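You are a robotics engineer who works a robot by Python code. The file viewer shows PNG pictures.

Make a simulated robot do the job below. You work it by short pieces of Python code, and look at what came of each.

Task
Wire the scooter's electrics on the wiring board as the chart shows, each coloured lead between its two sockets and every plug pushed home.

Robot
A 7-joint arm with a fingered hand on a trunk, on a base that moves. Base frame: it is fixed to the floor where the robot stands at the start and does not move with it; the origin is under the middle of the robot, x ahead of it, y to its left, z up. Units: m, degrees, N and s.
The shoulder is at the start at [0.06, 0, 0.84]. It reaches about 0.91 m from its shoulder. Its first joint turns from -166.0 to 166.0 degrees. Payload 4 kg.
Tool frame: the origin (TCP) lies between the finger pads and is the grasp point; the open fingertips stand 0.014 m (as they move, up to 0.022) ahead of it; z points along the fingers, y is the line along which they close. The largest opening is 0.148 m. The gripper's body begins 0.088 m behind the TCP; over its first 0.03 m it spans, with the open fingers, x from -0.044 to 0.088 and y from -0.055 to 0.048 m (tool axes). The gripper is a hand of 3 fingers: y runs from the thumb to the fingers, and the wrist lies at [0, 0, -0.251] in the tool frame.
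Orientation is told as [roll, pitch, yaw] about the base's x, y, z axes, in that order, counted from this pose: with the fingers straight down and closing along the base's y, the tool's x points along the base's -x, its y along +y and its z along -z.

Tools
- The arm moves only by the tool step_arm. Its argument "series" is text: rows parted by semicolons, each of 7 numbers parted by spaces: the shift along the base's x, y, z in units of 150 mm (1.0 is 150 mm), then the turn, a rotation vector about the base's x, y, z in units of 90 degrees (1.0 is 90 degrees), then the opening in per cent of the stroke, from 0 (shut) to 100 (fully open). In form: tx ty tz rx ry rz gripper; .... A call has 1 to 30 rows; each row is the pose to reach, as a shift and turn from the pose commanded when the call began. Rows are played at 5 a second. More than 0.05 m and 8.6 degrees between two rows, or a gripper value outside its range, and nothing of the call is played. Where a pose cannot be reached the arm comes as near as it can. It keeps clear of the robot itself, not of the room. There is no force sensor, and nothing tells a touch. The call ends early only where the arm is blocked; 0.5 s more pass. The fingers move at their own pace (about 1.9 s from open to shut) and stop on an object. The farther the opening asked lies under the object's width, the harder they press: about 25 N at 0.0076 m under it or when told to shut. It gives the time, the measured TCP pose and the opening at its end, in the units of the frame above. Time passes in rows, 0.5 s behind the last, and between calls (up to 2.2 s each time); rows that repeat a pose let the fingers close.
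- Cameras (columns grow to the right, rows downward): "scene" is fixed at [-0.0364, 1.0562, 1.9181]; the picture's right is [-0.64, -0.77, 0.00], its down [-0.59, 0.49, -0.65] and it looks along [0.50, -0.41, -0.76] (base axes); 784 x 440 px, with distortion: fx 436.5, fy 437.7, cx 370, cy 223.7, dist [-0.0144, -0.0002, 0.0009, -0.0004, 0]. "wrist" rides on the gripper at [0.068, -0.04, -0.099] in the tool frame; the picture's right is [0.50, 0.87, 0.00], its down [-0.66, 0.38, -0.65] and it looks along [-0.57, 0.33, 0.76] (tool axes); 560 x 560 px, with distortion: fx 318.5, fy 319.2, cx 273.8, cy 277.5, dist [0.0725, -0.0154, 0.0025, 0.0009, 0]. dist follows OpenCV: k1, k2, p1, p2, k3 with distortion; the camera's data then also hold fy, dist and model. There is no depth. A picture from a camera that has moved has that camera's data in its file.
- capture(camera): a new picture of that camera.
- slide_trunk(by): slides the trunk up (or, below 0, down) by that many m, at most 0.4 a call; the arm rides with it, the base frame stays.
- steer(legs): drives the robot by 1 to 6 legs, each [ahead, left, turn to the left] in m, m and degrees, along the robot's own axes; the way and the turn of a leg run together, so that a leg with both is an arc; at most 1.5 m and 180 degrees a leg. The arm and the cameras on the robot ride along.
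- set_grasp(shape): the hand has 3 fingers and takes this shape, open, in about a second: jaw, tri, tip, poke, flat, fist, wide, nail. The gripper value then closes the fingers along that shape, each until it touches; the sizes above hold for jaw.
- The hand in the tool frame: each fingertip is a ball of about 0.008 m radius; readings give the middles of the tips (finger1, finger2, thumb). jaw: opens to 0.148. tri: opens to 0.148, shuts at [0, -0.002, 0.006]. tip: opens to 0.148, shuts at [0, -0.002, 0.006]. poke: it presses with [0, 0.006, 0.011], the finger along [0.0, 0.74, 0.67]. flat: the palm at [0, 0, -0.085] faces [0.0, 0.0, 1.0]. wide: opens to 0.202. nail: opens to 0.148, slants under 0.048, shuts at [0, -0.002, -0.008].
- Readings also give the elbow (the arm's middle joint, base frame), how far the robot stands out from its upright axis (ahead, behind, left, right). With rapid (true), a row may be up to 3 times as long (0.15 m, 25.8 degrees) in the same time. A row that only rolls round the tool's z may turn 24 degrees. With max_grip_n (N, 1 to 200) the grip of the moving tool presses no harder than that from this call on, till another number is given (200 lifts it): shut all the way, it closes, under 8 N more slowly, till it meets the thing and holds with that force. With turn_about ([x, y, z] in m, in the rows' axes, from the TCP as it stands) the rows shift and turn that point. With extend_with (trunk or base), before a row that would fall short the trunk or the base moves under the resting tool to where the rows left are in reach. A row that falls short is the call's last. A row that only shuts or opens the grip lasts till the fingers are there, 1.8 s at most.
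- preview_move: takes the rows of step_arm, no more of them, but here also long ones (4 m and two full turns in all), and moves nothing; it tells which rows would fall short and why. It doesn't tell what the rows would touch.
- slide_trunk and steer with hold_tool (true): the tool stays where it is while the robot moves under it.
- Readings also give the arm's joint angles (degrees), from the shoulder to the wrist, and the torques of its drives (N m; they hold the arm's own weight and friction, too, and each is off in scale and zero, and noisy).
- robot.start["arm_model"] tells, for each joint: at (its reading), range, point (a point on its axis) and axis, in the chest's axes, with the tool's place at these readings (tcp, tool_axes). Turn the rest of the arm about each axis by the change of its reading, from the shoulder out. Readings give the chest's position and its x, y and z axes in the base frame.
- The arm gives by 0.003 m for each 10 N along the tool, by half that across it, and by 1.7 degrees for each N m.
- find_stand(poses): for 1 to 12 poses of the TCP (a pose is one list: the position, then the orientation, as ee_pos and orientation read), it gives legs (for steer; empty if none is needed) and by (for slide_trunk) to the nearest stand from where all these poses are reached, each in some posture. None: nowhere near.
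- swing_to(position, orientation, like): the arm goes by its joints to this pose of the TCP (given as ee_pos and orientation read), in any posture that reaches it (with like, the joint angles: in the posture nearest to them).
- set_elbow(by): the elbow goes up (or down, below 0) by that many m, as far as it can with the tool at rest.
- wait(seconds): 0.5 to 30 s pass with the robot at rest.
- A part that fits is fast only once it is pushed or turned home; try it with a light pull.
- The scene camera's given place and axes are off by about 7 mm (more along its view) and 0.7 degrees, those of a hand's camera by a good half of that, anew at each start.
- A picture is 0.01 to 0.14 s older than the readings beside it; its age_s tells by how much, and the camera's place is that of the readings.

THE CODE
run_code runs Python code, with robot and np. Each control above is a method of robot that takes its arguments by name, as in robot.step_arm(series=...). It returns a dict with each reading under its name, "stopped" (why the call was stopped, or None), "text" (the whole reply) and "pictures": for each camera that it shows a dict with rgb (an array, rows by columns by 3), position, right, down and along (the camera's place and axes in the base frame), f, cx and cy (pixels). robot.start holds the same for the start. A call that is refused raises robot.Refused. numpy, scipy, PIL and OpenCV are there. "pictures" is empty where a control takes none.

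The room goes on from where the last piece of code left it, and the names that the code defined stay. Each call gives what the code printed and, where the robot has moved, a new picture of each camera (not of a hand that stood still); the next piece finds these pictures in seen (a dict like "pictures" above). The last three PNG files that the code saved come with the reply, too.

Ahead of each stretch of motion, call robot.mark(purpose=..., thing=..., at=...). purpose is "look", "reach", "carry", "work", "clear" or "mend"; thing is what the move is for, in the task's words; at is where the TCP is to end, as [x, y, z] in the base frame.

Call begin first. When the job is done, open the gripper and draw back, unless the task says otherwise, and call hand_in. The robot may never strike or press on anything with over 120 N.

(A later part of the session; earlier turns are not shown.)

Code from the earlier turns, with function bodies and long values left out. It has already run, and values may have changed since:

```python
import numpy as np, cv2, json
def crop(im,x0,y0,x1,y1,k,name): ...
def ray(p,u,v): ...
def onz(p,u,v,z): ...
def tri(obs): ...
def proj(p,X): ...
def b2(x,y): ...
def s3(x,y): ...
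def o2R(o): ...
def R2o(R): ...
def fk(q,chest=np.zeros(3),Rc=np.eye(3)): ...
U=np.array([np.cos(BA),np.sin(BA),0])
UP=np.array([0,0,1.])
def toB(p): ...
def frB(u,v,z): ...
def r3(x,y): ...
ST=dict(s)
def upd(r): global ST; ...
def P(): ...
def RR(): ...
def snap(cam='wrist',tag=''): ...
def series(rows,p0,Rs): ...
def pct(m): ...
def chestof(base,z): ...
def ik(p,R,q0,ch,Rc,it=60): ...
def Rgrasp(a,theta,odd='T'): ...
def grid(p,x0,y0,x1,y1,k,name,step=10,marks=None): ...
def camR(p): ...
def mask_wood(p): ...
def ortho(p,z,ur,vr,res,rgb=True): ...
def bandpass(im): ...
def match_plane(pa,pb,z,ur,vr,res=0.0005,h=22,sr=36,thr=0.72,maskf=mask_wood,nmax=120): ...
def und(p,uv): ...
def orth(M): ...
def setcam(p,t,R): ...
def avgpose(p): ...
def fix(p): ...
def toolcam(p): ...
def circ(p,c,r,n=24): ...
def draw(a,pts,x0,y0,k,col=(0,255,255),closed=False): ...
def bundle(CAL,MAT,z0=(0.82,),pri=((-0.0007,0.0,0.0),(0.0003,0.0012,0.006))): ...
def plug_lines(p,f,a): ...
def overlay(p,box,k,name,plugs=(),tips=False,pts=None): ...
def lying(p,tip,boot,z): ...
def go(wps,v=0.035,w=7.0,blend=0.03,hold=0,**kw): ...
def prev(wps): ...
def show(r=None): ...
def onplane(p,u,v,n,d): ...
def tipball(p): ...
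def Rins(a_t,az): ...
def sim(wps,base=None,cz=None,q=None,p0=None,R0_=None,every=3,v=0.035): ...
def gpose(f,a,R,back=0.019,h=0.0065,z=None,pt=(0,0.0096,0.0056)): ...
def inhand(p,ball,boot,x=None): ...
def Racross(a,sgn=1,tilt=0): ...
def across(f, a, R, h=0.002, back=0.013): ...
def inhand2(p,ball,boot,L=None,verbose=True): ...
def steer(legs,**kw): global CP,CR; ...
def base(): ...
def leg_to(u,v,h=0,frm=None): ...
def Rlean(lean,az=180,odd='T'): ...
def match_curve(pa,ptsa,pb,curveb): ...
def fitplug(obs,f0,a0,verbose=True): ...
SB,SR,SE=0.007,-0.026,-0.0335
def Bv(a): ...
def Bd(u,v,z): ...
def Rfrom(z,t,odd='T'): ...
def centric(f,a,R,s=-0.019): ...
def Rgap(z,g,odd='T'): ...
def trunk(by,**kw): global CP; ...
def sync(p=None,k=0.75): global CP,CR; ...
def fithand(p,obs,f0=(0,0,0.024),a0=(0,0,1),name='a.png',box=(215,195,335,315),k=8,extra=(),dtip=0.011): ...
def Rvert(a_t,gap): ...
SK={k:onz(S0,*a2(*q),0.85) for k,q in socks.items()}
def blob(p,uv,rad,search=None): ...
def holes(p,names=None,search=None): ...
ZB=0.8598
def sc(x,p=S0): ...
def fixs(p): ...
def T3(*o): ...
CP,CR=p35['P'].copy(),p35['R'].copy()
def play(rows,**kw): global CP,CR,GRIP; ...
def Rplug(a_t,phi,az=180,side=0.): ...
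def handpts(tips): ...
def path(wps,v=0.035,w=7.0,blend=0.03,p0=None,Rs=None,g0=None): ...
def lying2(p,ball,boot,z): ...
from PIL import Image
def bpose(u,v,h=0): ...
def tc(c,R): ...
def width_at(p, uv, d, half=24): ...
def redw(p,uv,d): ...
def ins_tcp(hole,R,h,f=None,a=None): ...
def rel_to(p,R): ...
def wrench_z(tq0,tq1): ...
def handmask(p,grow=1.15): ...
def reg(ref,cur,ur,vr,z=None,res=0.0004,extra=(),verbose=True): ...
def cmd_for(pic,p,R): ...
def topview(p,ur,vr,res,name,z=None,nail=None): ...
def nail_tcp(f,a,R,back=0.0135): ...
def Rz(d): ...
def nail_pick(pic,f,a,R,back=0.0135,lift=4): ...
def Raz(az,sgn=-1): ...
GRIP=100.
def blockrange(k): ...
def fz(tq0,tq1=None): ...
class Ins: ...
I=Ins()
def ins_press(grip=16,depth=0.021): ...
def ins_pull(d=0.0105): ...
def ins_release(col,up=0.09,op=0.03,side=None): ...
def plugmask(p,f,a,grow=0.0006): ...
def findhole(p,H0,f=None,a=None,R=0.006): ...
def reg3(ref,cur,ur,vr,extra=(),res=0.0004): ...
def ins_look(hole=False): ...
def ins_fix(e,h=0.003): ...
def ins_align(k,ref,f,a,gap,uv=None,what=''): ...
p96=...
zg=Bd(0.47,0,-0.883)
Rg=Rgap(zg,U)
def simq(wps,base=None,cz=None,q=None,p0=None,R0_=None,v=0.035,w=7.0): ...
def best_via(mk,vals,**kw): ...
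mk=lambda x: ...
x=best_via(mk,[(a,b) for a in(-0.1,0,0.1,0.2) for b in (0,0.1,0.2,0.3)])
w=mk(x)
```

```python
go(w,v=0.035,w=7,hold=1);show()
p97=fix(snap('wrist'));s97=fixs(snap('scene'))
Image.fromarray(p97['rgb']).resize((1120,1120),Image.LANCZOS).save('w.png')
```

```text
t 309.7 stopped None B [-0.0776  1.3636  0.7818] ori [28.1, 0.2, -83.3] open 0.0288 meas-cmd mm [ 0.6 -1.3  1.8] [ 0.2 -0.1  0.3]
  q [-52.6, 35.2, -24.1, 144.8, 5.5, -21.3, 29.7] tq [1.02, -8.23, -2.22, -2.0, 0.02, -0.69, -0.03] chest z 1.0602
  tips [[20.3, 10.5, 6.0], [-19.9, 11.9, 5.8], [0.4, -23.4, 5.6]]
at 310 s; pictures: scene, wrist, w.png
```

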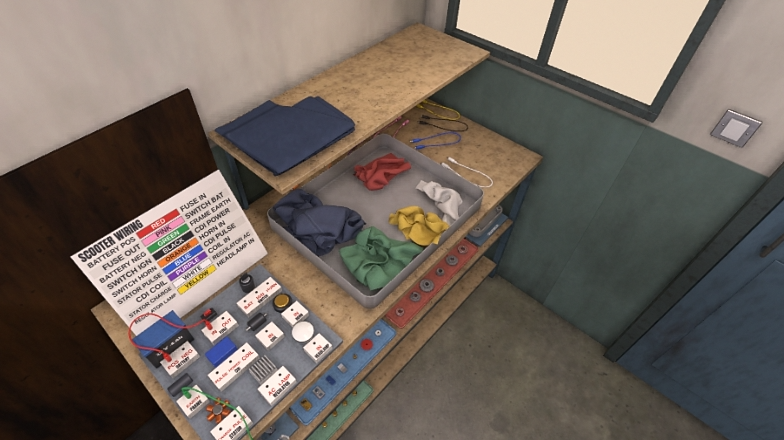

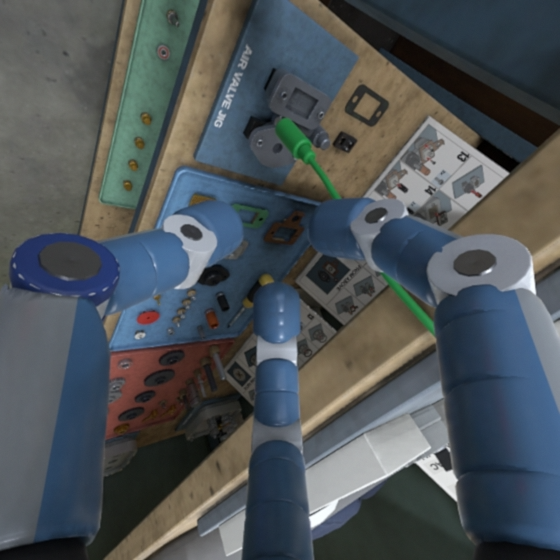

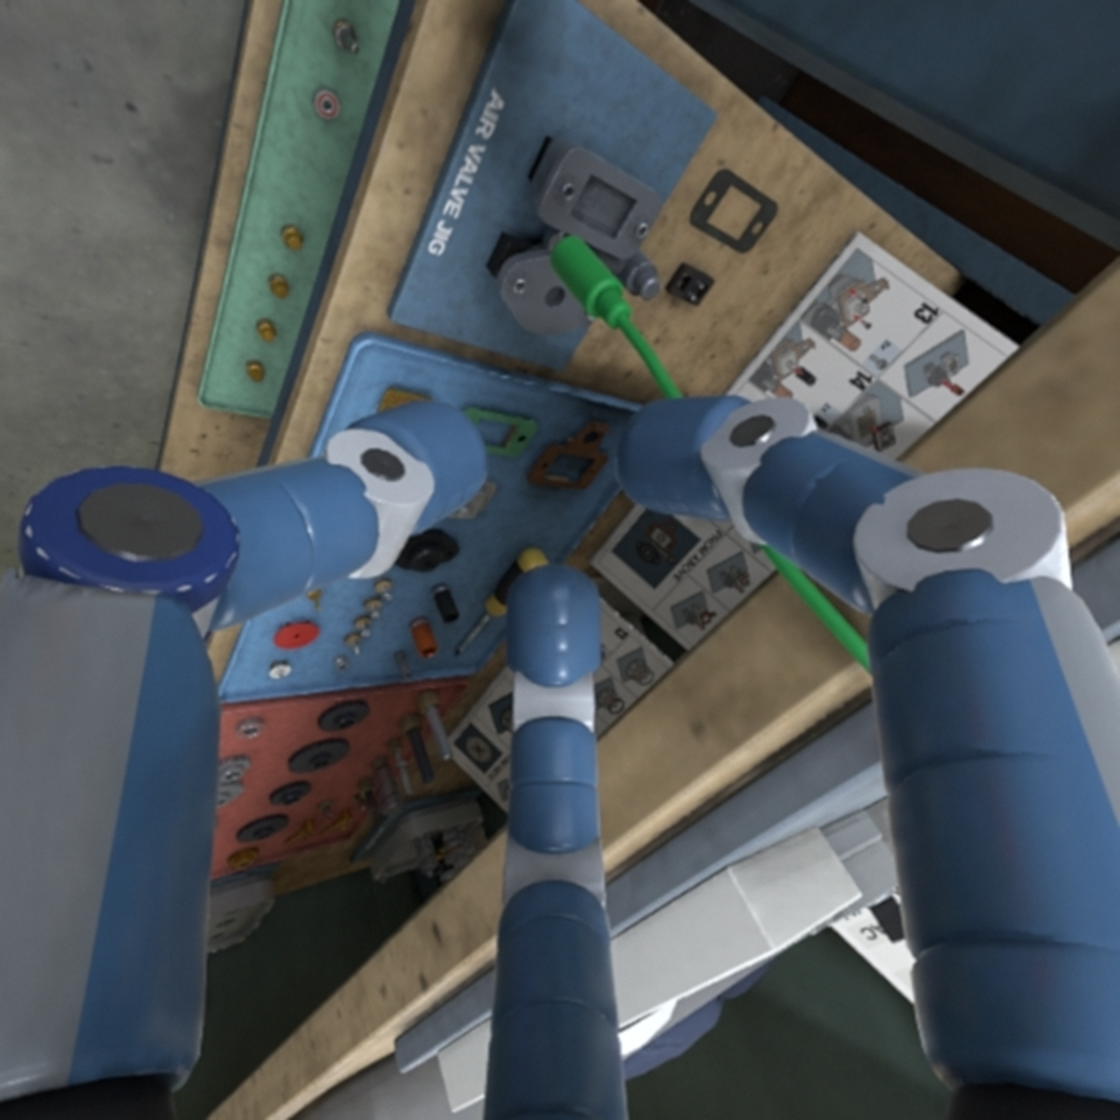

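```python
grid(p97,260,100,340,180,11,'a.png',step=5)
```

```text
at 310 s; pictures: a.png
```

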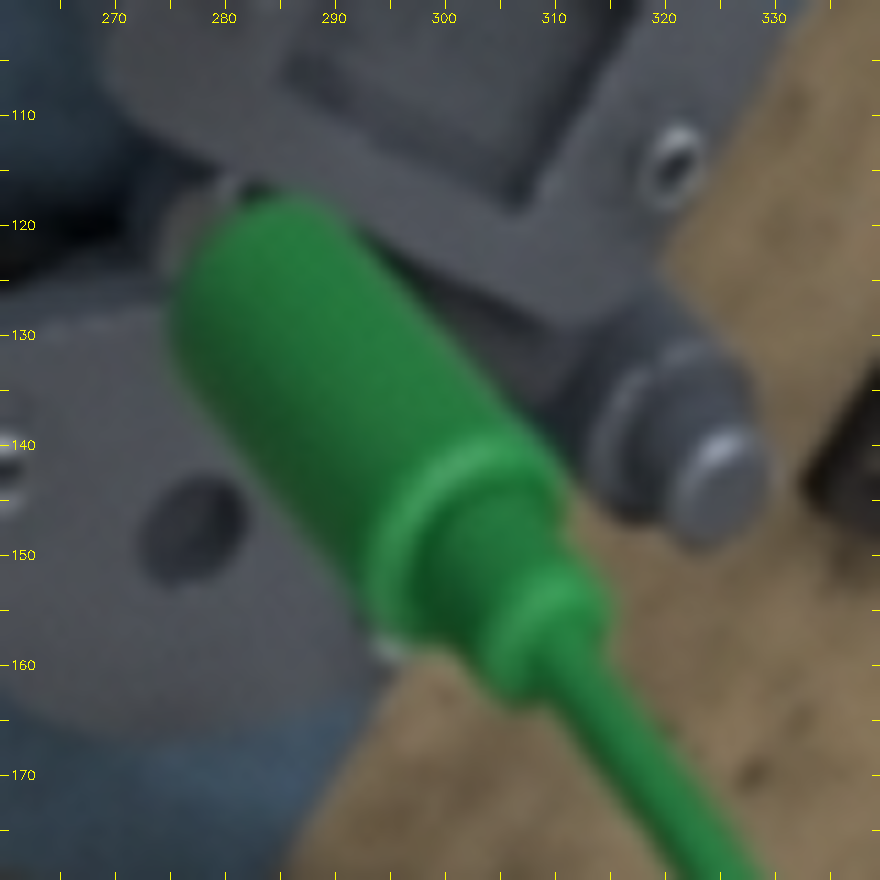

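```python
def sides(p,f,a,ss=(-0.005,-0.009,-0.013,-0.017,-0.021),rng=3.5,hand=True):
    """outline of the body near the pose f,a: observations for fitplug"""
    im=p['rgb'].astype(np.float32);hm=handmask(p,1.0) if (hand and p.get('cam')=='wrist') else None;obs=[]
    for s in ss:
        c=f+s*a;n=np.cross(a,c-p['position']);n/=np.linalg.norm(n);q=proj(p,[c+0.006*n,c-0.006*n,c,c+0.001*a])
        t=q[3]-q[2];t/=np.linalg.norm(t);N=np.array([-t[1],t[0]]);es=[]
        for e in q[:2]:
            sg=np.sign((e-q[2])@N);x=np.arange(-rng-2,rng+2.01,0.25)
            pts=e[None,None]+x[None,:,None]*N*sg+np.array([-1,0,1.])[:,None,None]*t
            if hm is not None and hm[int(np.clip(e[1],0,559)),int(np.clip(e[0],0,559))]: break
            v=cv2.remap(im,pts[...,0].astype(np.float32),pts[...,1].astype(np.float32),cv2.INTER_CUBIC).mean(0)
            g=np.linalg.norm(v[8:]-v[:-8],axis=1);xm=x[4:-4];ok=np.abs(xm)<=rng;g=g*ok;i=g.argmax()
            if g[i]<10: break
            w_=np.clip(g-0.7*g[i],0,None)*(np.abs(xm-xm[i])<1.6);es.append(e+N*sg*(w_@xm/w_.sum()))
        if len(es)==2:
            m=(es[0]+es[1])/2;obs+=[(p,'w',s,abs((es[0]-es[1])@N),0.6),(p,'l',m[0],m[1],0.6)]
    return obs
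def feats(p,ball=None,front=None,rear=None,boot=None,sg=1.):
    return [(p,s,u[0],u[1],sg*k) for s,u,k in ((SB,ball,1),(0.,front,1.3),(SR,rear,1),(SE,boot,1)) if u is not None]
def fit2(obs,pics,f0,a0):
    f,a=fitplug(obs,f0,a0,False);o=sum([sides(p,f,a) for p in pics],[])
    print('widths',[round(x[3],1) for x in o if x[1]=='w'])
    f,a=fitplug(obs+o,f,a);print('front',toB(f),'axis',Bv(a),'grasp pt',toB(f-0.019*a));return f,a
o97=feats(p97,(278.5,120.5),(283.5,126.3),(302,149),(309.5,157.7))
fG,aG=fit2(o97+[(p97,'w',-0.013,21,2)],[p97],frB(-0.03,1.37,0.68),-UP)
overlay(p97,(260,100,340,180),9,'b.png',plugs=[(fG,aG)])
```

```text
widths [np.float64(22.8), np.float64(23.7), np.float64(21.5), np.float64(21.6), np.float64(21.9)]
res [-0.1 -0.1 -0.3 -0.1  0.6  0.9 -0.7 -0.4  0.6 -1.7  1.5 -2.9 -2.2  1.3  0.2  1.4  0.2  1.4 -0.1] sd mm [1.5 0.4 1.9] deg [1.3 0.9]
front [-0.0286  1.3824  0.6808] axis [ 0.0153 -0.0055 -0.9999] grasp pt [-0.0289  1.3825  0.6998]
at 310 s; pictures: b.png
```

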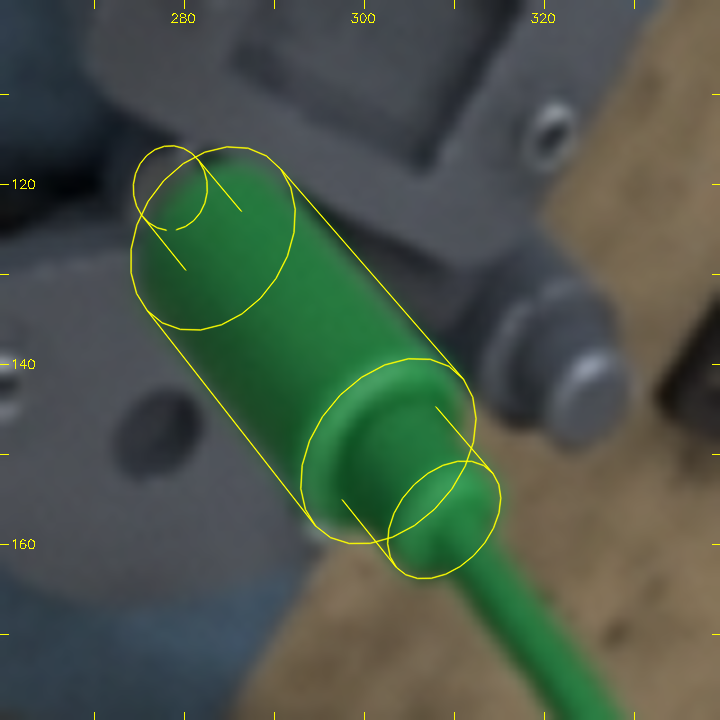

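```python
def fit2(obs,pics,f0,a0):
    f,a=fitplug(obs,f0,a0,False);o=[]
    for p in pics:
        x=sides(p,f,a);ws=np.array([y[3] for y in x[::2]]);print('widths',ws.round(1))
        if len(ws):
            for i in np.where(np.abs(ws-np.median(ws))<0.8)[0]: o+=x[2*i:2*i+2]
    f,a=fitplug(obs+o,f,a);print('front',toB(f),'axis',Bv(a),'grasp pt',toB(f-0.019*a));return f,a
fG,aG=fit2(o97+[(p97,'w',-0.013,21,2)],[p97],fG,aG)
c=fG-0.0185*aG
pc,Rc=cmd_for(p97,tc(c-0.03*zg-0.006*U,Rg),Rg)
go([(pc,Rc,None)],v=0.022,hold=1);show()
p98=fix(snap('wrist'))
overlay(p98,(230,160,340,280),8,'a.png',plugs=[(fG,aG)])
```

```text
widths [22.8 23.7 21.5 21.6 21.9]
res [-0.  -0.1 -0.2 -0.   0.7  0.8 -0.7 -0.5  0.2 -0.1  0.1  0.1  0.1 -0.  -0.2] sd mm [2.  0.6 2.5] deg [1.5 1.1]
front [-0.0241  1.3808  0.6751] axis [-0.0122  0.0035 -0.9999] grasp pt [-0.0239  1.3808  0.6941]
t 311.2 stopped None B [-0.0476  1.3801  0.7237] ori [28.2, -0.1, -83.6] open 0.0288 meas-cmd mm [ 0.6 -1.7 -0.1] [ 0.  -0.3  0.2]
  q [-48.6, 48.1, -19.6, 135.1, 6.2, -24.2, 32.0] tq [0.49, -10.06, -2.47, -0.98, 0.07, -0.7, -0.01] chest z 1.0601
  tips [[20.3, 10.5, 6.0], [-19.9, 11.9, 5.8], [0.4, -23.4, 5.6]]
at 311 s; pictures: scene, wrist, a.png
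```

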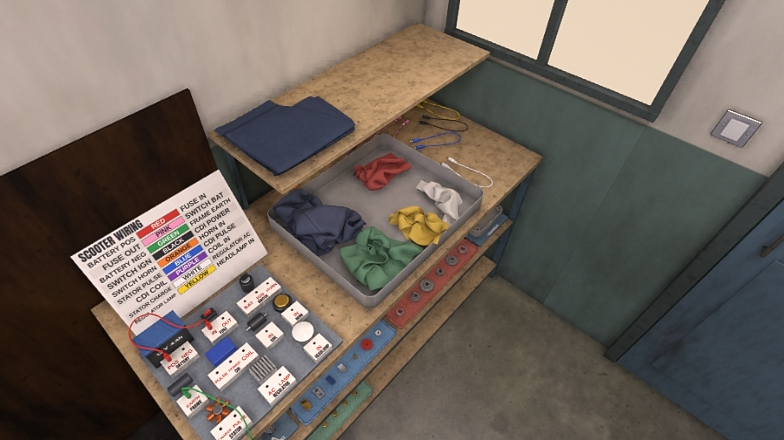

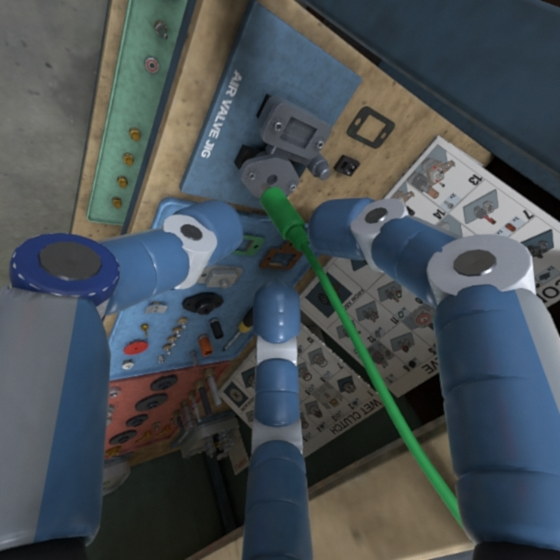

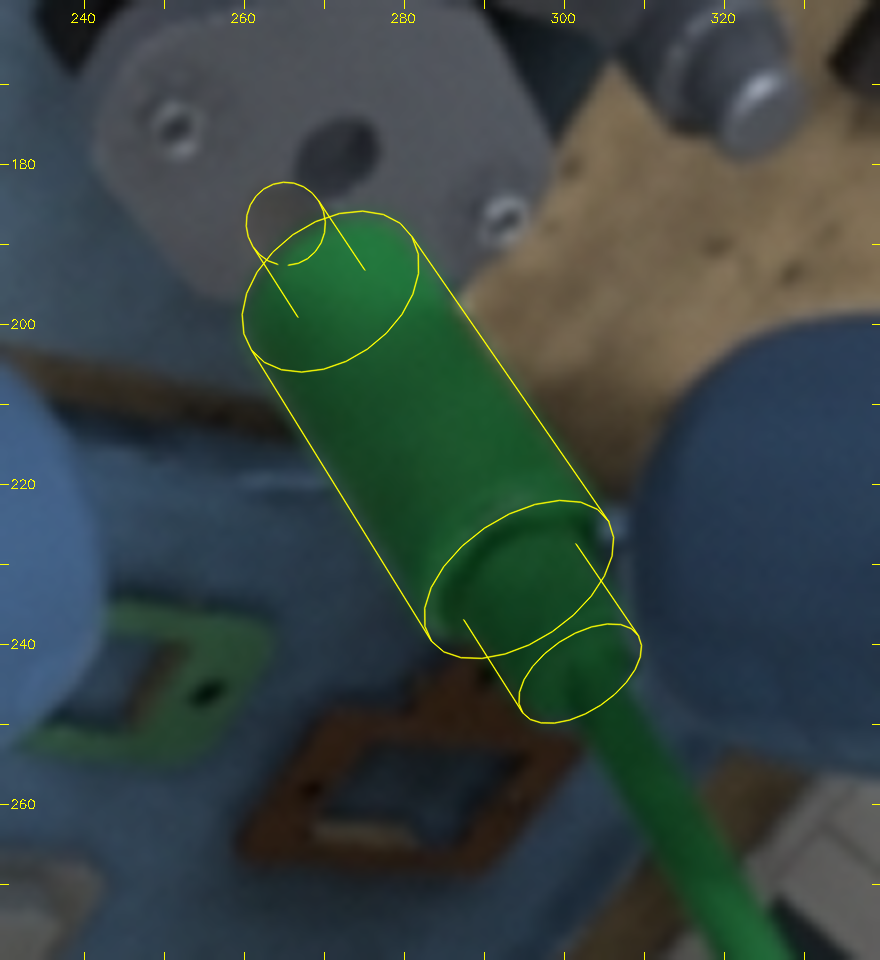

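```python
def grab(pic,f,a,R,s=-0.0185,back=None,op=0.027):
    c=f+s*a;pc,Rc=cmd_for(pic,tc(c,R),R)
    w=[(pc,Rc,pct(op) if abs(pct(op)-GRIP)>2.1 else None)]
    if back is not None: w=[(pc+back,Rc,w[0][2]),(pc,Rc,None)]
    go(w,v=0.013,blend=0.005,hold=1)
    p=fix(snap('wrist'));e=p['R'].T@(c-p['P'])-[0,0,0.006];print('centre error (tool mm)',(e*1e3).round(1))
    overlay(p,(215,195,335,315),6,'b.png',plugs=[(f,a)],tips=True)
    d=p['R']@e if np.linalg.norm(e)>0.0015 else 0*e
    play([(CP+d,CR,pct(0.009))]*2,max_grip_n=7);show();return p
fG,aG=fit2(o97+feats(p98,(265,188),(271,196.5),(294.3,231.5),(302,243.5)),[p97,p98],fG,aG)
grab(p98,fG,aG,Rg)
robot.mark(purpose='carry',thing='second green plug to BATTERY NEG',at=list(map(float,SK['BAT_NEG']+0.025*UP)))
mk=lambda x:[(CP-0.022*U+0.02*UP,None,None),(frB(-0.06,1.375,0.82),Rgap(Bd(0.4,x[0],-1),U),None),(frB(-0.03,1.36,0.95),Rgap(Bd(0.45,x[1],-1),U),None)]
x=best_via(mk,[(a,b) for a in(0,0.1,0.2,0.3) for b in (0,0.1,0.2)])
go(mk(x),v=0.033,blend=0.015);show()
p99=fix(snap('wrist'))
overlay(toolcam(p99),(225,195,325,315),8,'a.png')
```

```text
widths [22.8 23.7 21.5 21.6 21.9]
widths [26.  23.9 24.1 25.  25.6]
res [-0.   0.3 -0.1  0.2  0.9  0.9 -0.5 -0.5  0.3 -0.6  0.  -0.4  0.4 -0.   0.3 -0.6 -0.3  0.2 -0.2  0.1 -0.2 -0.2  1.1  0.2  0.8  0.6] sd mm [0.7 0.3 0.7] deg [1.  0.6]
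front [-0.0232  1.3804  0.6741] axis [-0.0173 -0.0003 -0.9999] grasp pt [-0.0229  1.3804  0.6931]
centre error (tool mm) [-0.9  0.9  0.7]
t 314.1 stopped None B [-0.0274  1.3811  0.6977] ori [28.0, 0.0, -83.6] open 0.0114 meas-cmd mm [-0.3 -1.  -0.4] [ 0.  -0.2  0.2]
  q [-45.7, 53.3, -18.2, 129.8, 5.2, -24.5, 32.3] tq [0.23, -10.27, -2.5, -1.12, 0.13, -0.59, 0.0] chest z 1.0601
  tips [[11.5, 6.7, 5.4], [-11.3, 5.9, 5.0], [-0.3, -11.6, 4.9]]
137 ((0, 0.1), array([-42.,   5., -24., 133.,  -1.,  18.,  21.]), np.float64(0.0))
162 ((0.1, 0.1), array([-26.,   5.,  -7., 133.,  -7.,  18.,  26.]), np.float64(0.0))
172 ((0, 0), array([-64.,   8., -43., 131.,  -9.,  21.,  30.]), np.float64(0.0))
t 316.8 stopped None B [-0.0281  1.3574  0.9513] ori [24.1, 5.4, -83.4] open 0.0114 meas-cmd mm [ 2.2 -2.4  1.3] [-0.3 -0.   0.2]
  q [-44.0, 5.5, -25.8, 132.4, -1.4, 18.1, 20.9] tq [0.6, -5.88, -0.26, -6.18, 0.01, -0.5, -0.01] chest z 1.0601
  tips [[11.5, 6.7, 5.4], [-10.0, 5.8, 5.2], [-0.3, -11.6, 4.9]]
at 317 s; pictures: scene, wrist, b.png, a.png
```

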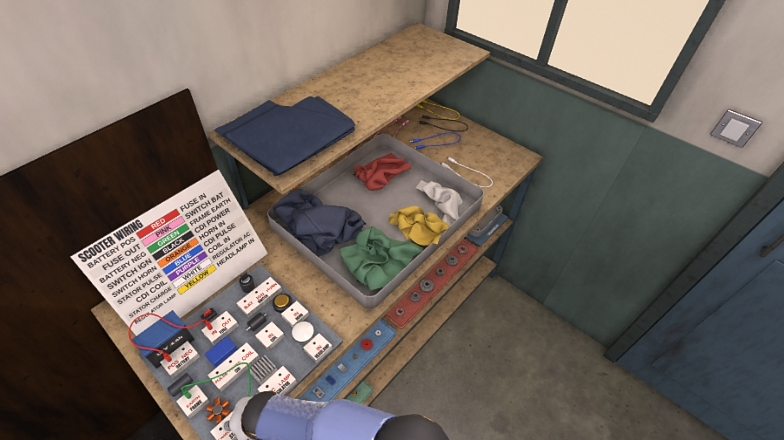

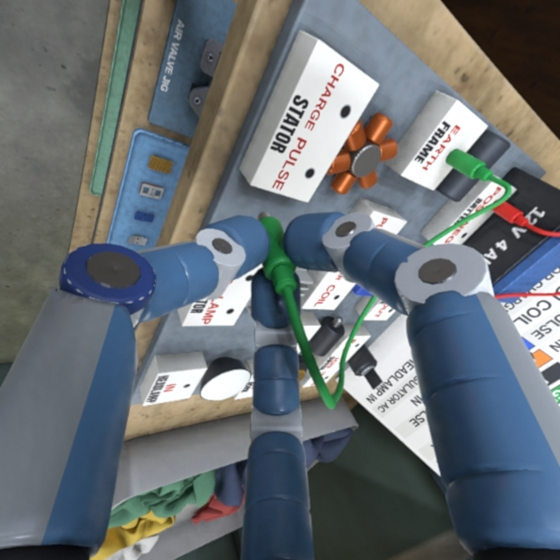

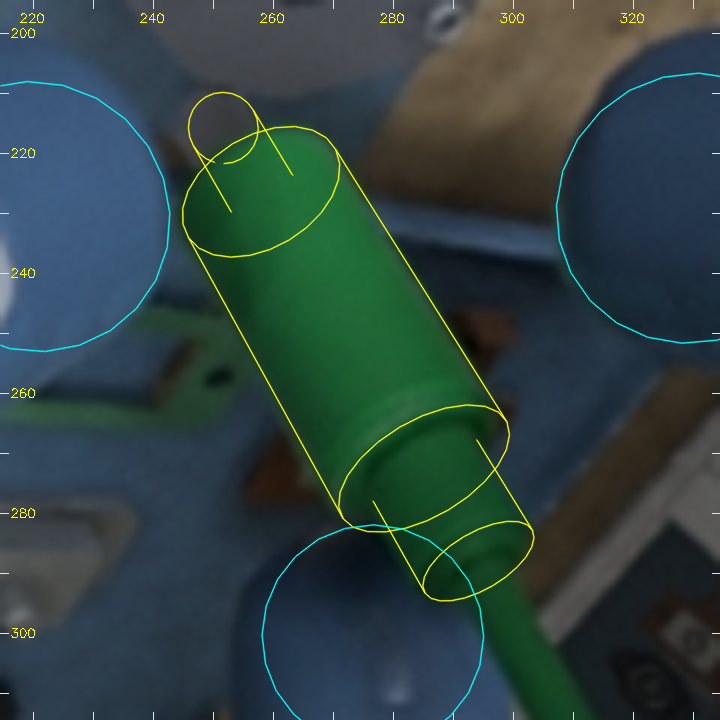

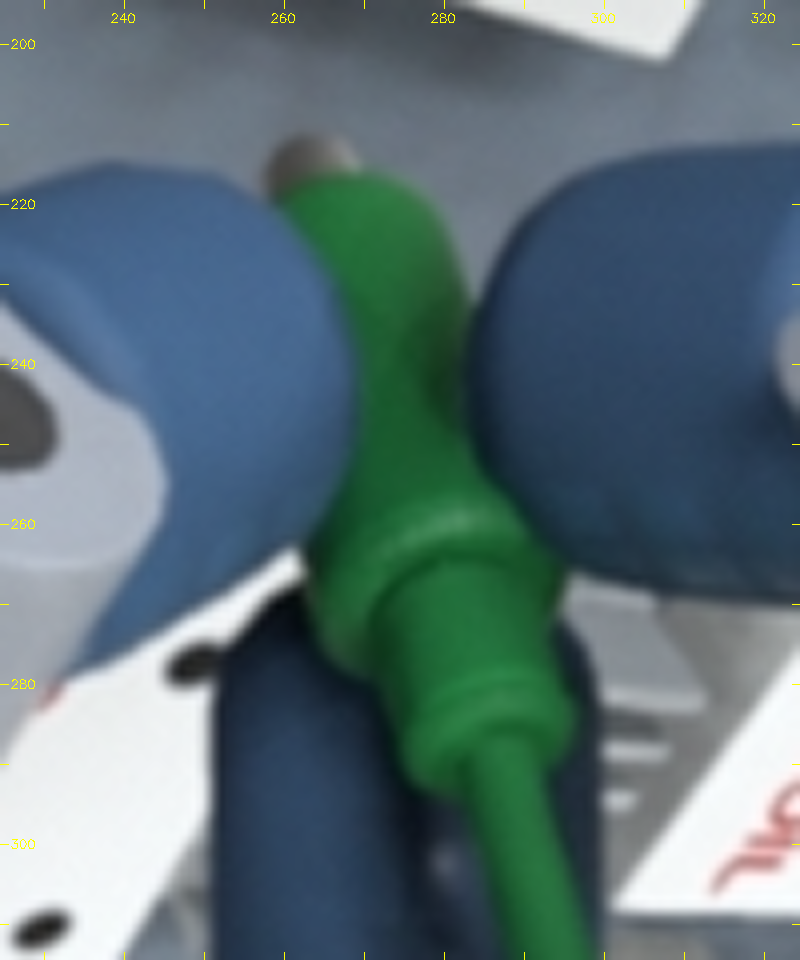

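```python
fh,ah=fithand(p99,[(SB,263.5,216.8,0.7),(0.,268,228,2),(SR,279,269,1),(SE,285.7,286,1),('w',SR,32.5,1)],f0=(0,-0.005,0.023),a0=(0,-.25,.96),box=(225,195,325,315),k=7,dtip=0.012,name='b.png')
Ri=Rlean(24,180)
hov=ins_tcp(SK['BAT_NEG'],Ri,0.03,fh,ah)-0.004*U
w=[(frB(0.03,1.33,1.10),Ri,None),(frB(0.14,1.31,1.15),Ri,None),(frB(0.26,1.33,1.08),Ri,None),(frB(0.275,1.36,0.99),Ri,None),(hov,Ri,None)]
sim(w,every=4)
sync(p99)
go(w,v=0.035,hold=1);show()
p100=fix(snap('wrist'));s100=snap('scene')
overlay(p100,(205,140,335,315),6,'a.png',plugs=[(p100['P']+p100['R']@fh,p100['R']@ah)],pts=[SK['BAT_NEG']])
```

```text
res [ 0.3  0.  -0.6 -0.7  1.5  1.  -0.5 -1.  -0.1  1.2 -0.2 -1.   0. ] sd mm [0.4 0.3 0.7] deg [0.8 0.6]
f [ 0.5 -4.6 23.8] a [ 0.001 -0.241  0.97 ] theta 14.0 tips along [-20.6 -20.6 -16.6] dist [12.9 11.9 11.3]
0 [-0.026  1.358  0.96 ] [-44.   5. -26. 131.  -2.  20.  21.] e 0.0 elb [-0.37  1.27  1.39] wr [-0.129  1.337  1.187]
4 [0.021 1.335 1.077] [-43.   2. -28. 111.  -6.  44.  19.] e 0.0 elb [-0.38  1.25  1.4 ] wr [-0.081  1.331  1.306]
8 [0.132 1.313 1.142] [-32.  20. -31.  79.   9.  60.   2.] e 0.0 elb [-0.29  1.3   1.37] wr [0.03  1.313 1.371]
12 [0.249 1.329 1.083] [-21.  45. -27.  48.  18.  66.   1.] e 0.0 elb [-0.18  1.31  1.28] wr [0.147 1.329 1.312]
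16 [0.269 1.361 0.957] [-23.  53. -26.  55.  20.  51.   3.] e 0.0 elb [-0.15  1.34  1.23] wr [0.167 1.361 1.186]
18 [0.264 1.363 0.923] [-24.  54. -25.  60.  21.  46.   2.] e 0.0 elb [-0.15  1.34  1.23] wr [0.161 1.363 1.152]
t 321.0 stopped None B [0.2632 1.3614 0.9211] ori [23.9, 0.4, -83.6] open 0.0107 meas-cmd mm [-0.2 -1.4 -1.7] [0.4 0.1 0. ]
  q [-23.7, 53.4, -23.1, 61.0, 19.0, 45.2, 2.6] tq [0.57, -14.12, -2.73, -7.14, 0.0, -0.43, 0.01] chest z 1.0604
  tips [[11.5, 6.7, 5.4], [-10.0, 5.8, 5.2], [-0.3, -11.6, 4.9]]
at 321 s; pictures: scene, wrist, b.png, a.png
```

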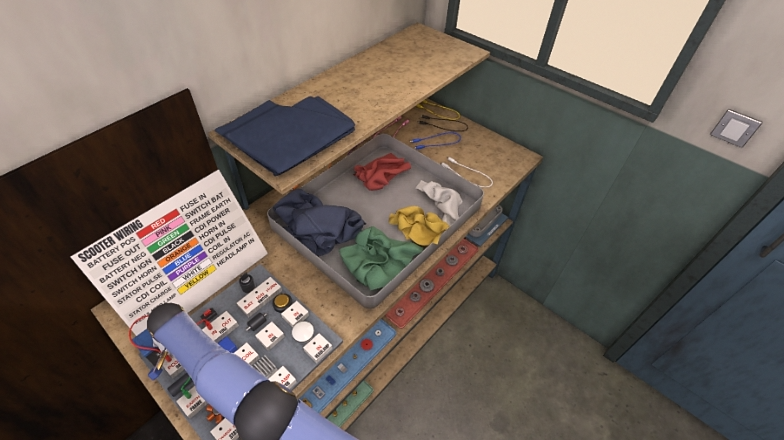

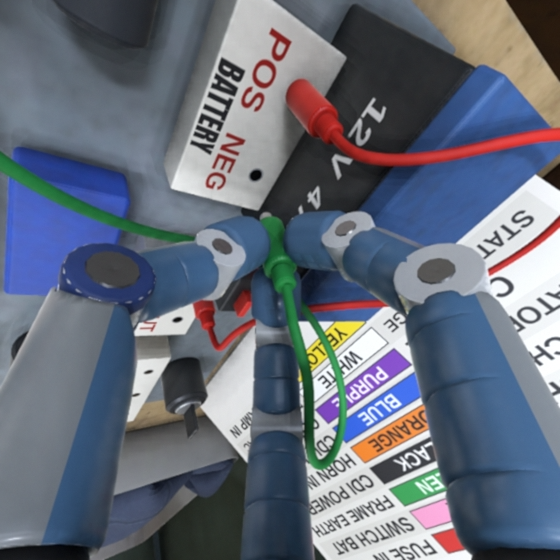

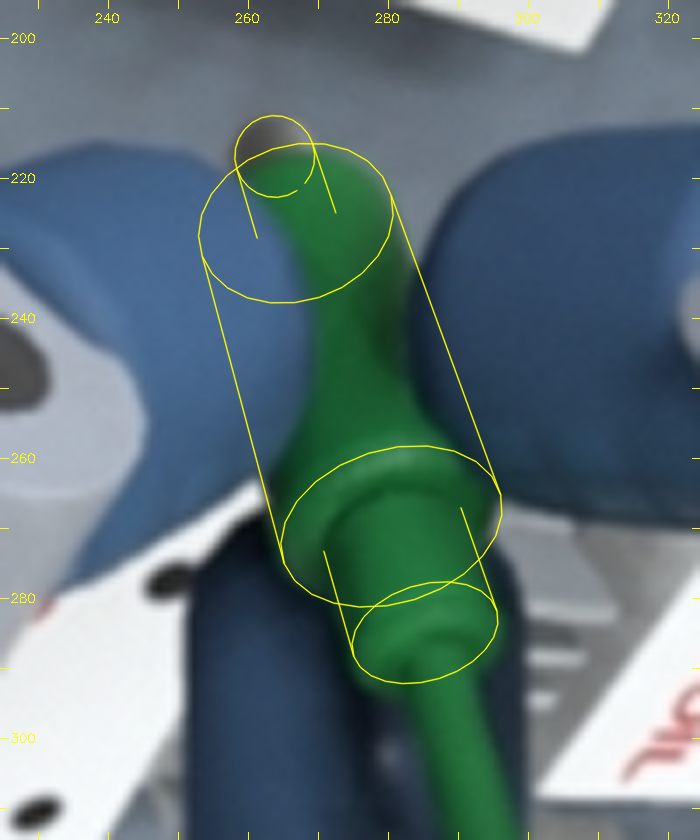

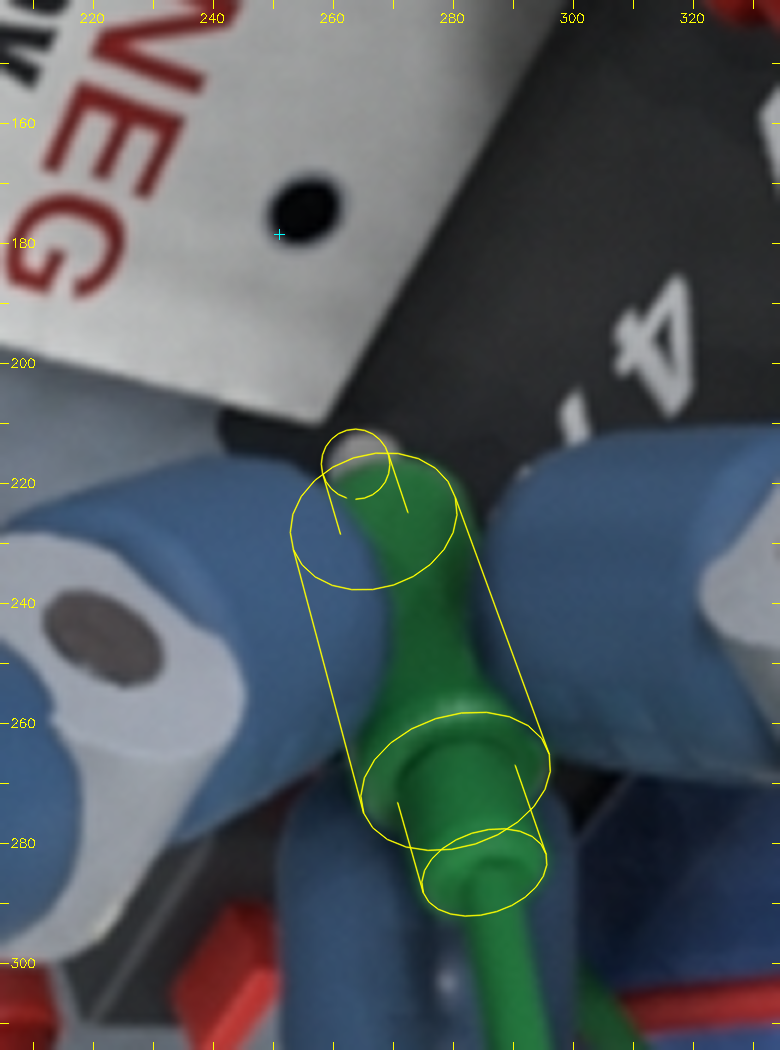

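```python
def ins_align(k,ref,f,a,gap=None,uv=None,what='',R=None):
    I.k,I.ref,I.f,I.a=k,ref,f,a;I.ur,I.vr=blockrange(k)
    if uv is None: I.H,c=findhole(ref,SK[k],f,a);print('hole corr',round(c,2));assert c>0.75
    else: I.H=onz(ref,*uv,ZB)
    print('hole',toB(I.H),'was',toB(SK[k]))
    I.R=Rvert(a,gap) if R is None else R
    robot.mark(purpose='work',thing=what,at=list(map(float,ins_tcp(I.H,I.R,-0.0095,f,a))))
    pc,Rc=cmd_for(ref,ins_tcp(I.H,I.R,0.0045,f,a),I.R)
    go([(pc+0.006*UP,Rc,None),(pc,Rc,None)],v=0.010,w=3,blend=0.003,hold=1)
    q,e=ins_look(True)
    if np.hypot(*e[:2])>0.002: q,e=ins_fix(e)
    I.q,I.e=q,e;show()
    overlay(q,(225,185,325,315),7,'a.png',plugs=[(q['P']+q['R']@f,q['R']@a)],pts=[I.H])
def ins_press(grip=16,depth=0.021):
    e=I.e;I.tq0=list(ST['joint torques']);aw=I.q['R']@I.a
    eb=e-0.0025*np.r_[aw[:2],0]                      # the ball's centre goes over the hole
    p0=CP-np.r_[eb[:2],0]-e[2]*UP
    sh=np.r_[aw[:2],0]*((I.f+0.007*I.a-np.array([0,0,0.005]))@I.a)   # rights a tilted plug about its pin
    lean=-CR[:,2].copy();lean[2]=0;I.lean=lean
    rows=[(-0.0012,0),(0.0015,0),(0.0045,0)] if np.linalg.norm(sh)<0.0012 else [(-0.0012,0),(0.0015,0),(0.0035,0.15),(0.0045,0.6),(0.005,1)]
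    play([(p0-UP*d+sh*k,CR,GRIP) for d,k in rows])
    p0=p0+sh;I.p0=p0
    q,e=ins_look();F=fz(I.tq0);print('half in, F',F,'shift',(Bv(sh)*1e3).round(1))
    overlay(q,(225,185,325,315),7,'b.png',plugs=[(I.H+0.006*UP,-UP)],pts=[I.H])
    if F>4.8 or e[2]>-0.002: print('CHECK');return False
    return ins_home(grip,depth)
def ins_home(grip=16,depth=0.021):
    p0,lean=I.p0,I.lean
    play([(CP,CR,0.)]+[(p0-UP*d+lean*0.003*(d-0.0045)/0.0165,CR,0.) for d in np.linspace(0.0075,depth,6)],max_grip_n=grip);show()
    q,e=ins_look();print('pressed, F',fz(I.tq0));I.qp=q
    overlay(q,(225,185,325,315),7,'a.png',plugs=[(I.H,-UP)],pts=[I.H]);return True
fh,ah=fithand(p100,[(SB,265.7,217.3,0.7),(0.,269.7,228,2),(SR,279.5,267.5,1),(SE,285.5,284.5,1),('w',SR,32.5,1)],f0=fh,a0=ah,box=(225,195,325,315),k=7,dtip=0.012,name='b.png')
ins_align('BAT_NEG',p100,fh,ah,R=Rlean(22,180),what='second green plug into BATTERY NEG')
```

```text
res [ 0.2 -0.  -0.6 -0.6  1.2  1.3 -0.6 -1.1 -0.1  0.7 -0.1 -0.6  0.1] sd mm [0.4 0.3 0.7] deg [0.8 0.6]
f [ 0.5 -3.8 24.3] a [-0.01  -0.206  0.978] theta 11.9 tips along [-20.8 -20.6 -17.4] dist [12.5 12.  11.7]
hole corr 0.99
hole [0.2759 1.3659 0.8598] was [0.2747 1.3633 0.8598]
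  hole seen [-1.3 -0.5  0. ] corr 0.98
tip-hole mm [0.3 1.4 4.5] axis [ 0.179 -0.006 -0.984]
t 322.4 stopped None B [0.2674 1.3662 0.8976] ori [22.1, 0.3, -83.6] open 0.0107 meas-cmd mm [-1.3 -0.3 -2. ] [ 0.7  0.1 -0. ]
  q [-23.0, 57.5, -22.7, 56.6, 19.0, 47.1, 3.7] tq [0.16, -14.48, -2.7, -6.71, 0.06, -0.68, -0.02] chest z 1.0604
  tips [[11.5, 6.7, 5.4], [-10.0, 5.8, 5.2], [-0.3, -11.6, 4.9]]
at 322 s; pictures: scene, wrist, b.png, a.png
```

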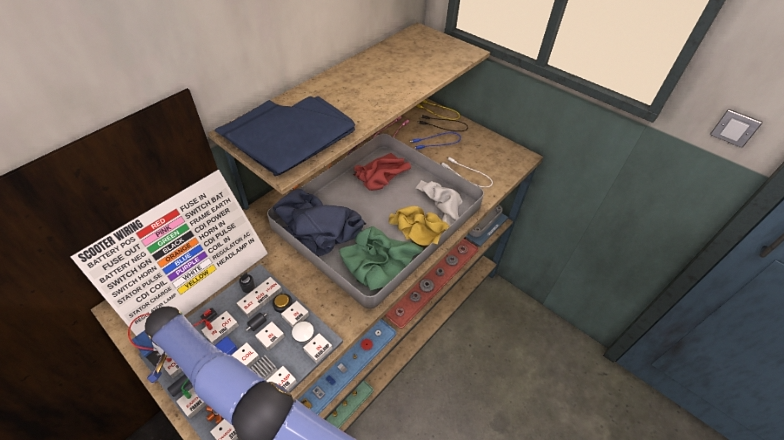

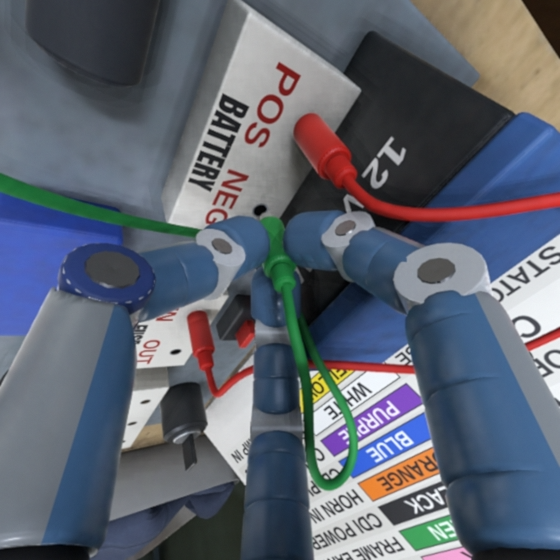

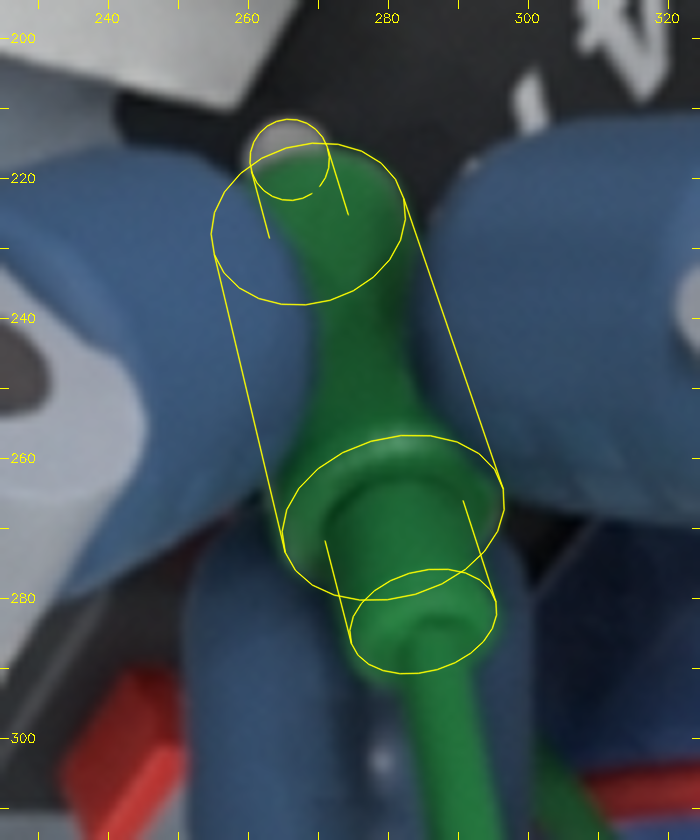

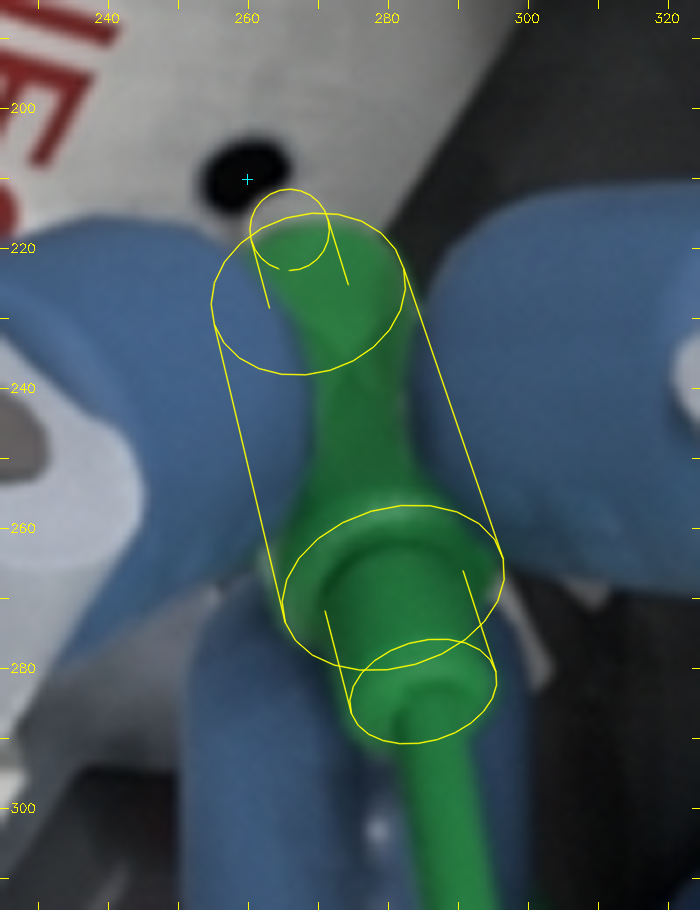

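```python
ok=ins_press()
```

```text
reg [ 1.   0.3 -0.1] score 0.97 TCP [0.2716 1.3655 0.8906]
tip-hole mm [ 3.1  0.1 -2.4] axis [ 0.179 -0.006 -0.984]
half in, F 0.2 shift [ 4.8 -0.2  0. ]
t 325.4 stopped None B [0.2681 1.3655 0.8841] ori [22.7, -0.1, -83.7] open 0.0113 meas-cmd mm [-4.5  0.2 10. ] [ 0.4 -0.6 -0.1]
  q [-22.8, 59.1, -22.4, 56.4, 19.0, 45.2, 3.8] tq [1.2, -4.85, -0.05, 0.74, 0.06, 1.25, 0.0] chest z 1.0598
  tips [[9.9, 6.1, 5.9], [-9.3, 6.8, 4.7], [-0.1, -8.7, 3.5]]
  reg [ 1.5 -0.1  0. ] score 0.96 TCP [0.2706 1.3657 0.8841]
tip-hole mm [ 2.4  0.1 -9. ] axis [ 0.188 -0.012 -0.982]
pressed, F 15.4
at 325 s; pictures: scene, wrist, b.png, a.png
```

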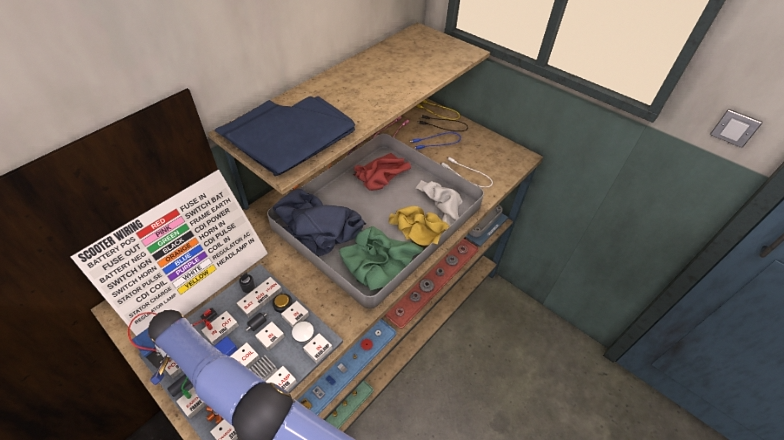

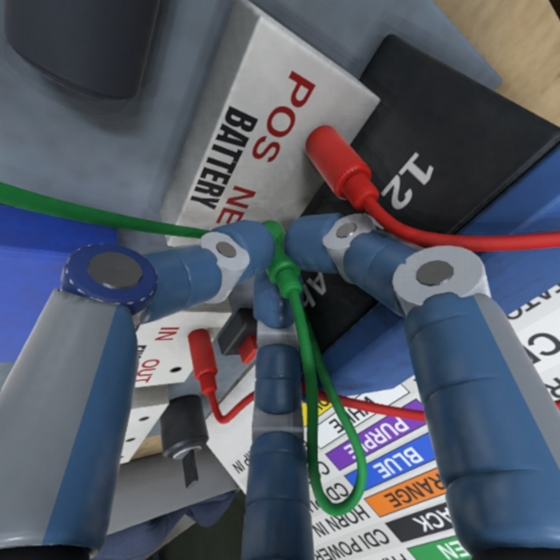

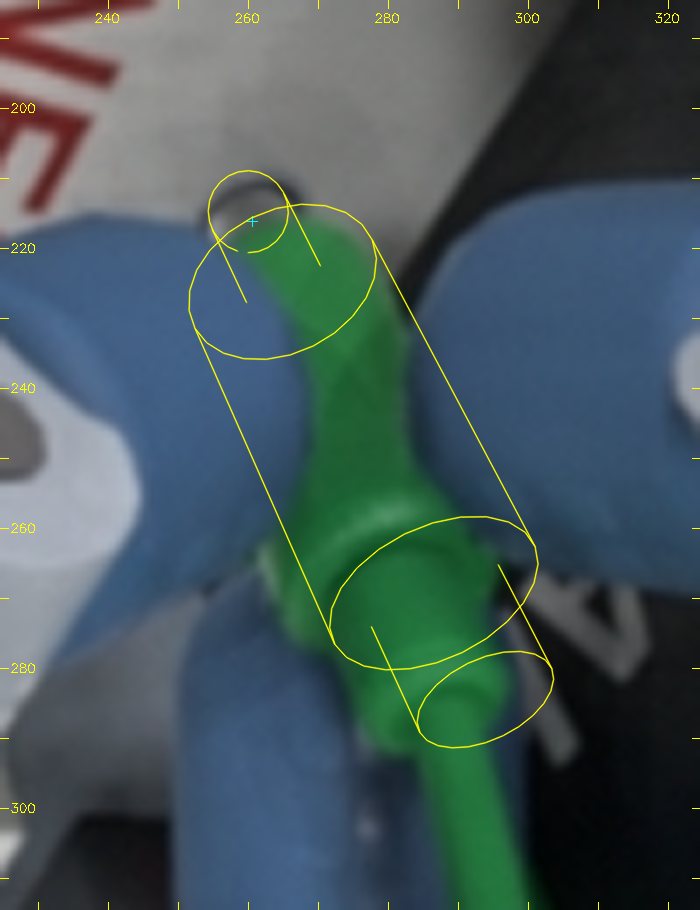

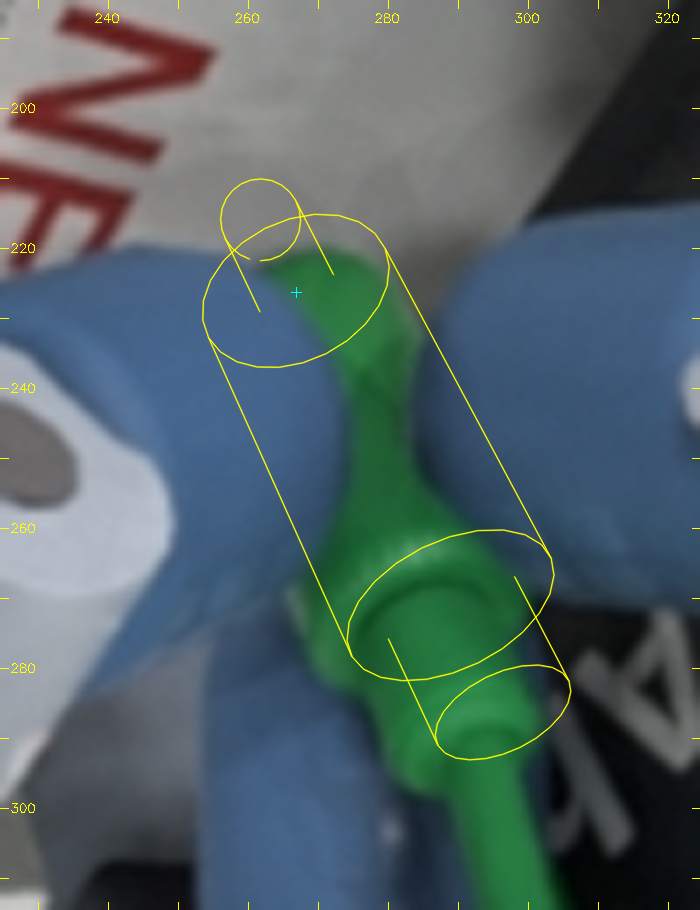

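```python
p0=CP.copy()
play([(p0+0.004*UP+0.001*U,CR,0.),(p0+0.005*UP+0.003*U,CR,0.),(p0+0.003*UP+0.0045*U,CR,0.),(p0+0.0*UP+0.0045*U,CR,0.),(p0-0.001*UP+0.0045*U,CR,0.)]);show()
q,e=ins_look();print('F',fz(I.tq0))
overlay(q,(225,185,325,315),7,'a.png',plugs=[(I.H,-UP)],pts=[I.H])
```

```text
t 326.6 stopped None B [0.2721 1.3658 0.881 ] ori [22.5, -0.2, -83.8] open 0.0113 meas-cmd mm [-5.   0.4  7.9] [ 0.2 -0.4 -0.2]
  q [-22.4, 60.2, -22.3, 54.7, 18.9, 46.1, 4.1] tq [1.45, -8.46, -1.52, -3.12, 0.06, -1.87, -0.06] chest z 1.0598
  tips [[9.9, 6.1, 5.9], [-9.6, 6.3, 4.7], [-0.4, -10.7, 3.7]]
  reg [ 0.8  0.6 -0.4] score 0.96 TCP [0.2728 1.3661 0.8815]
tip-hole mm [  4.5   0.4 -11.6] axis [ 0.183 -0.014 -0.983]
F 8.5
at 327 s; pictures: scene, wrist, a.png
```

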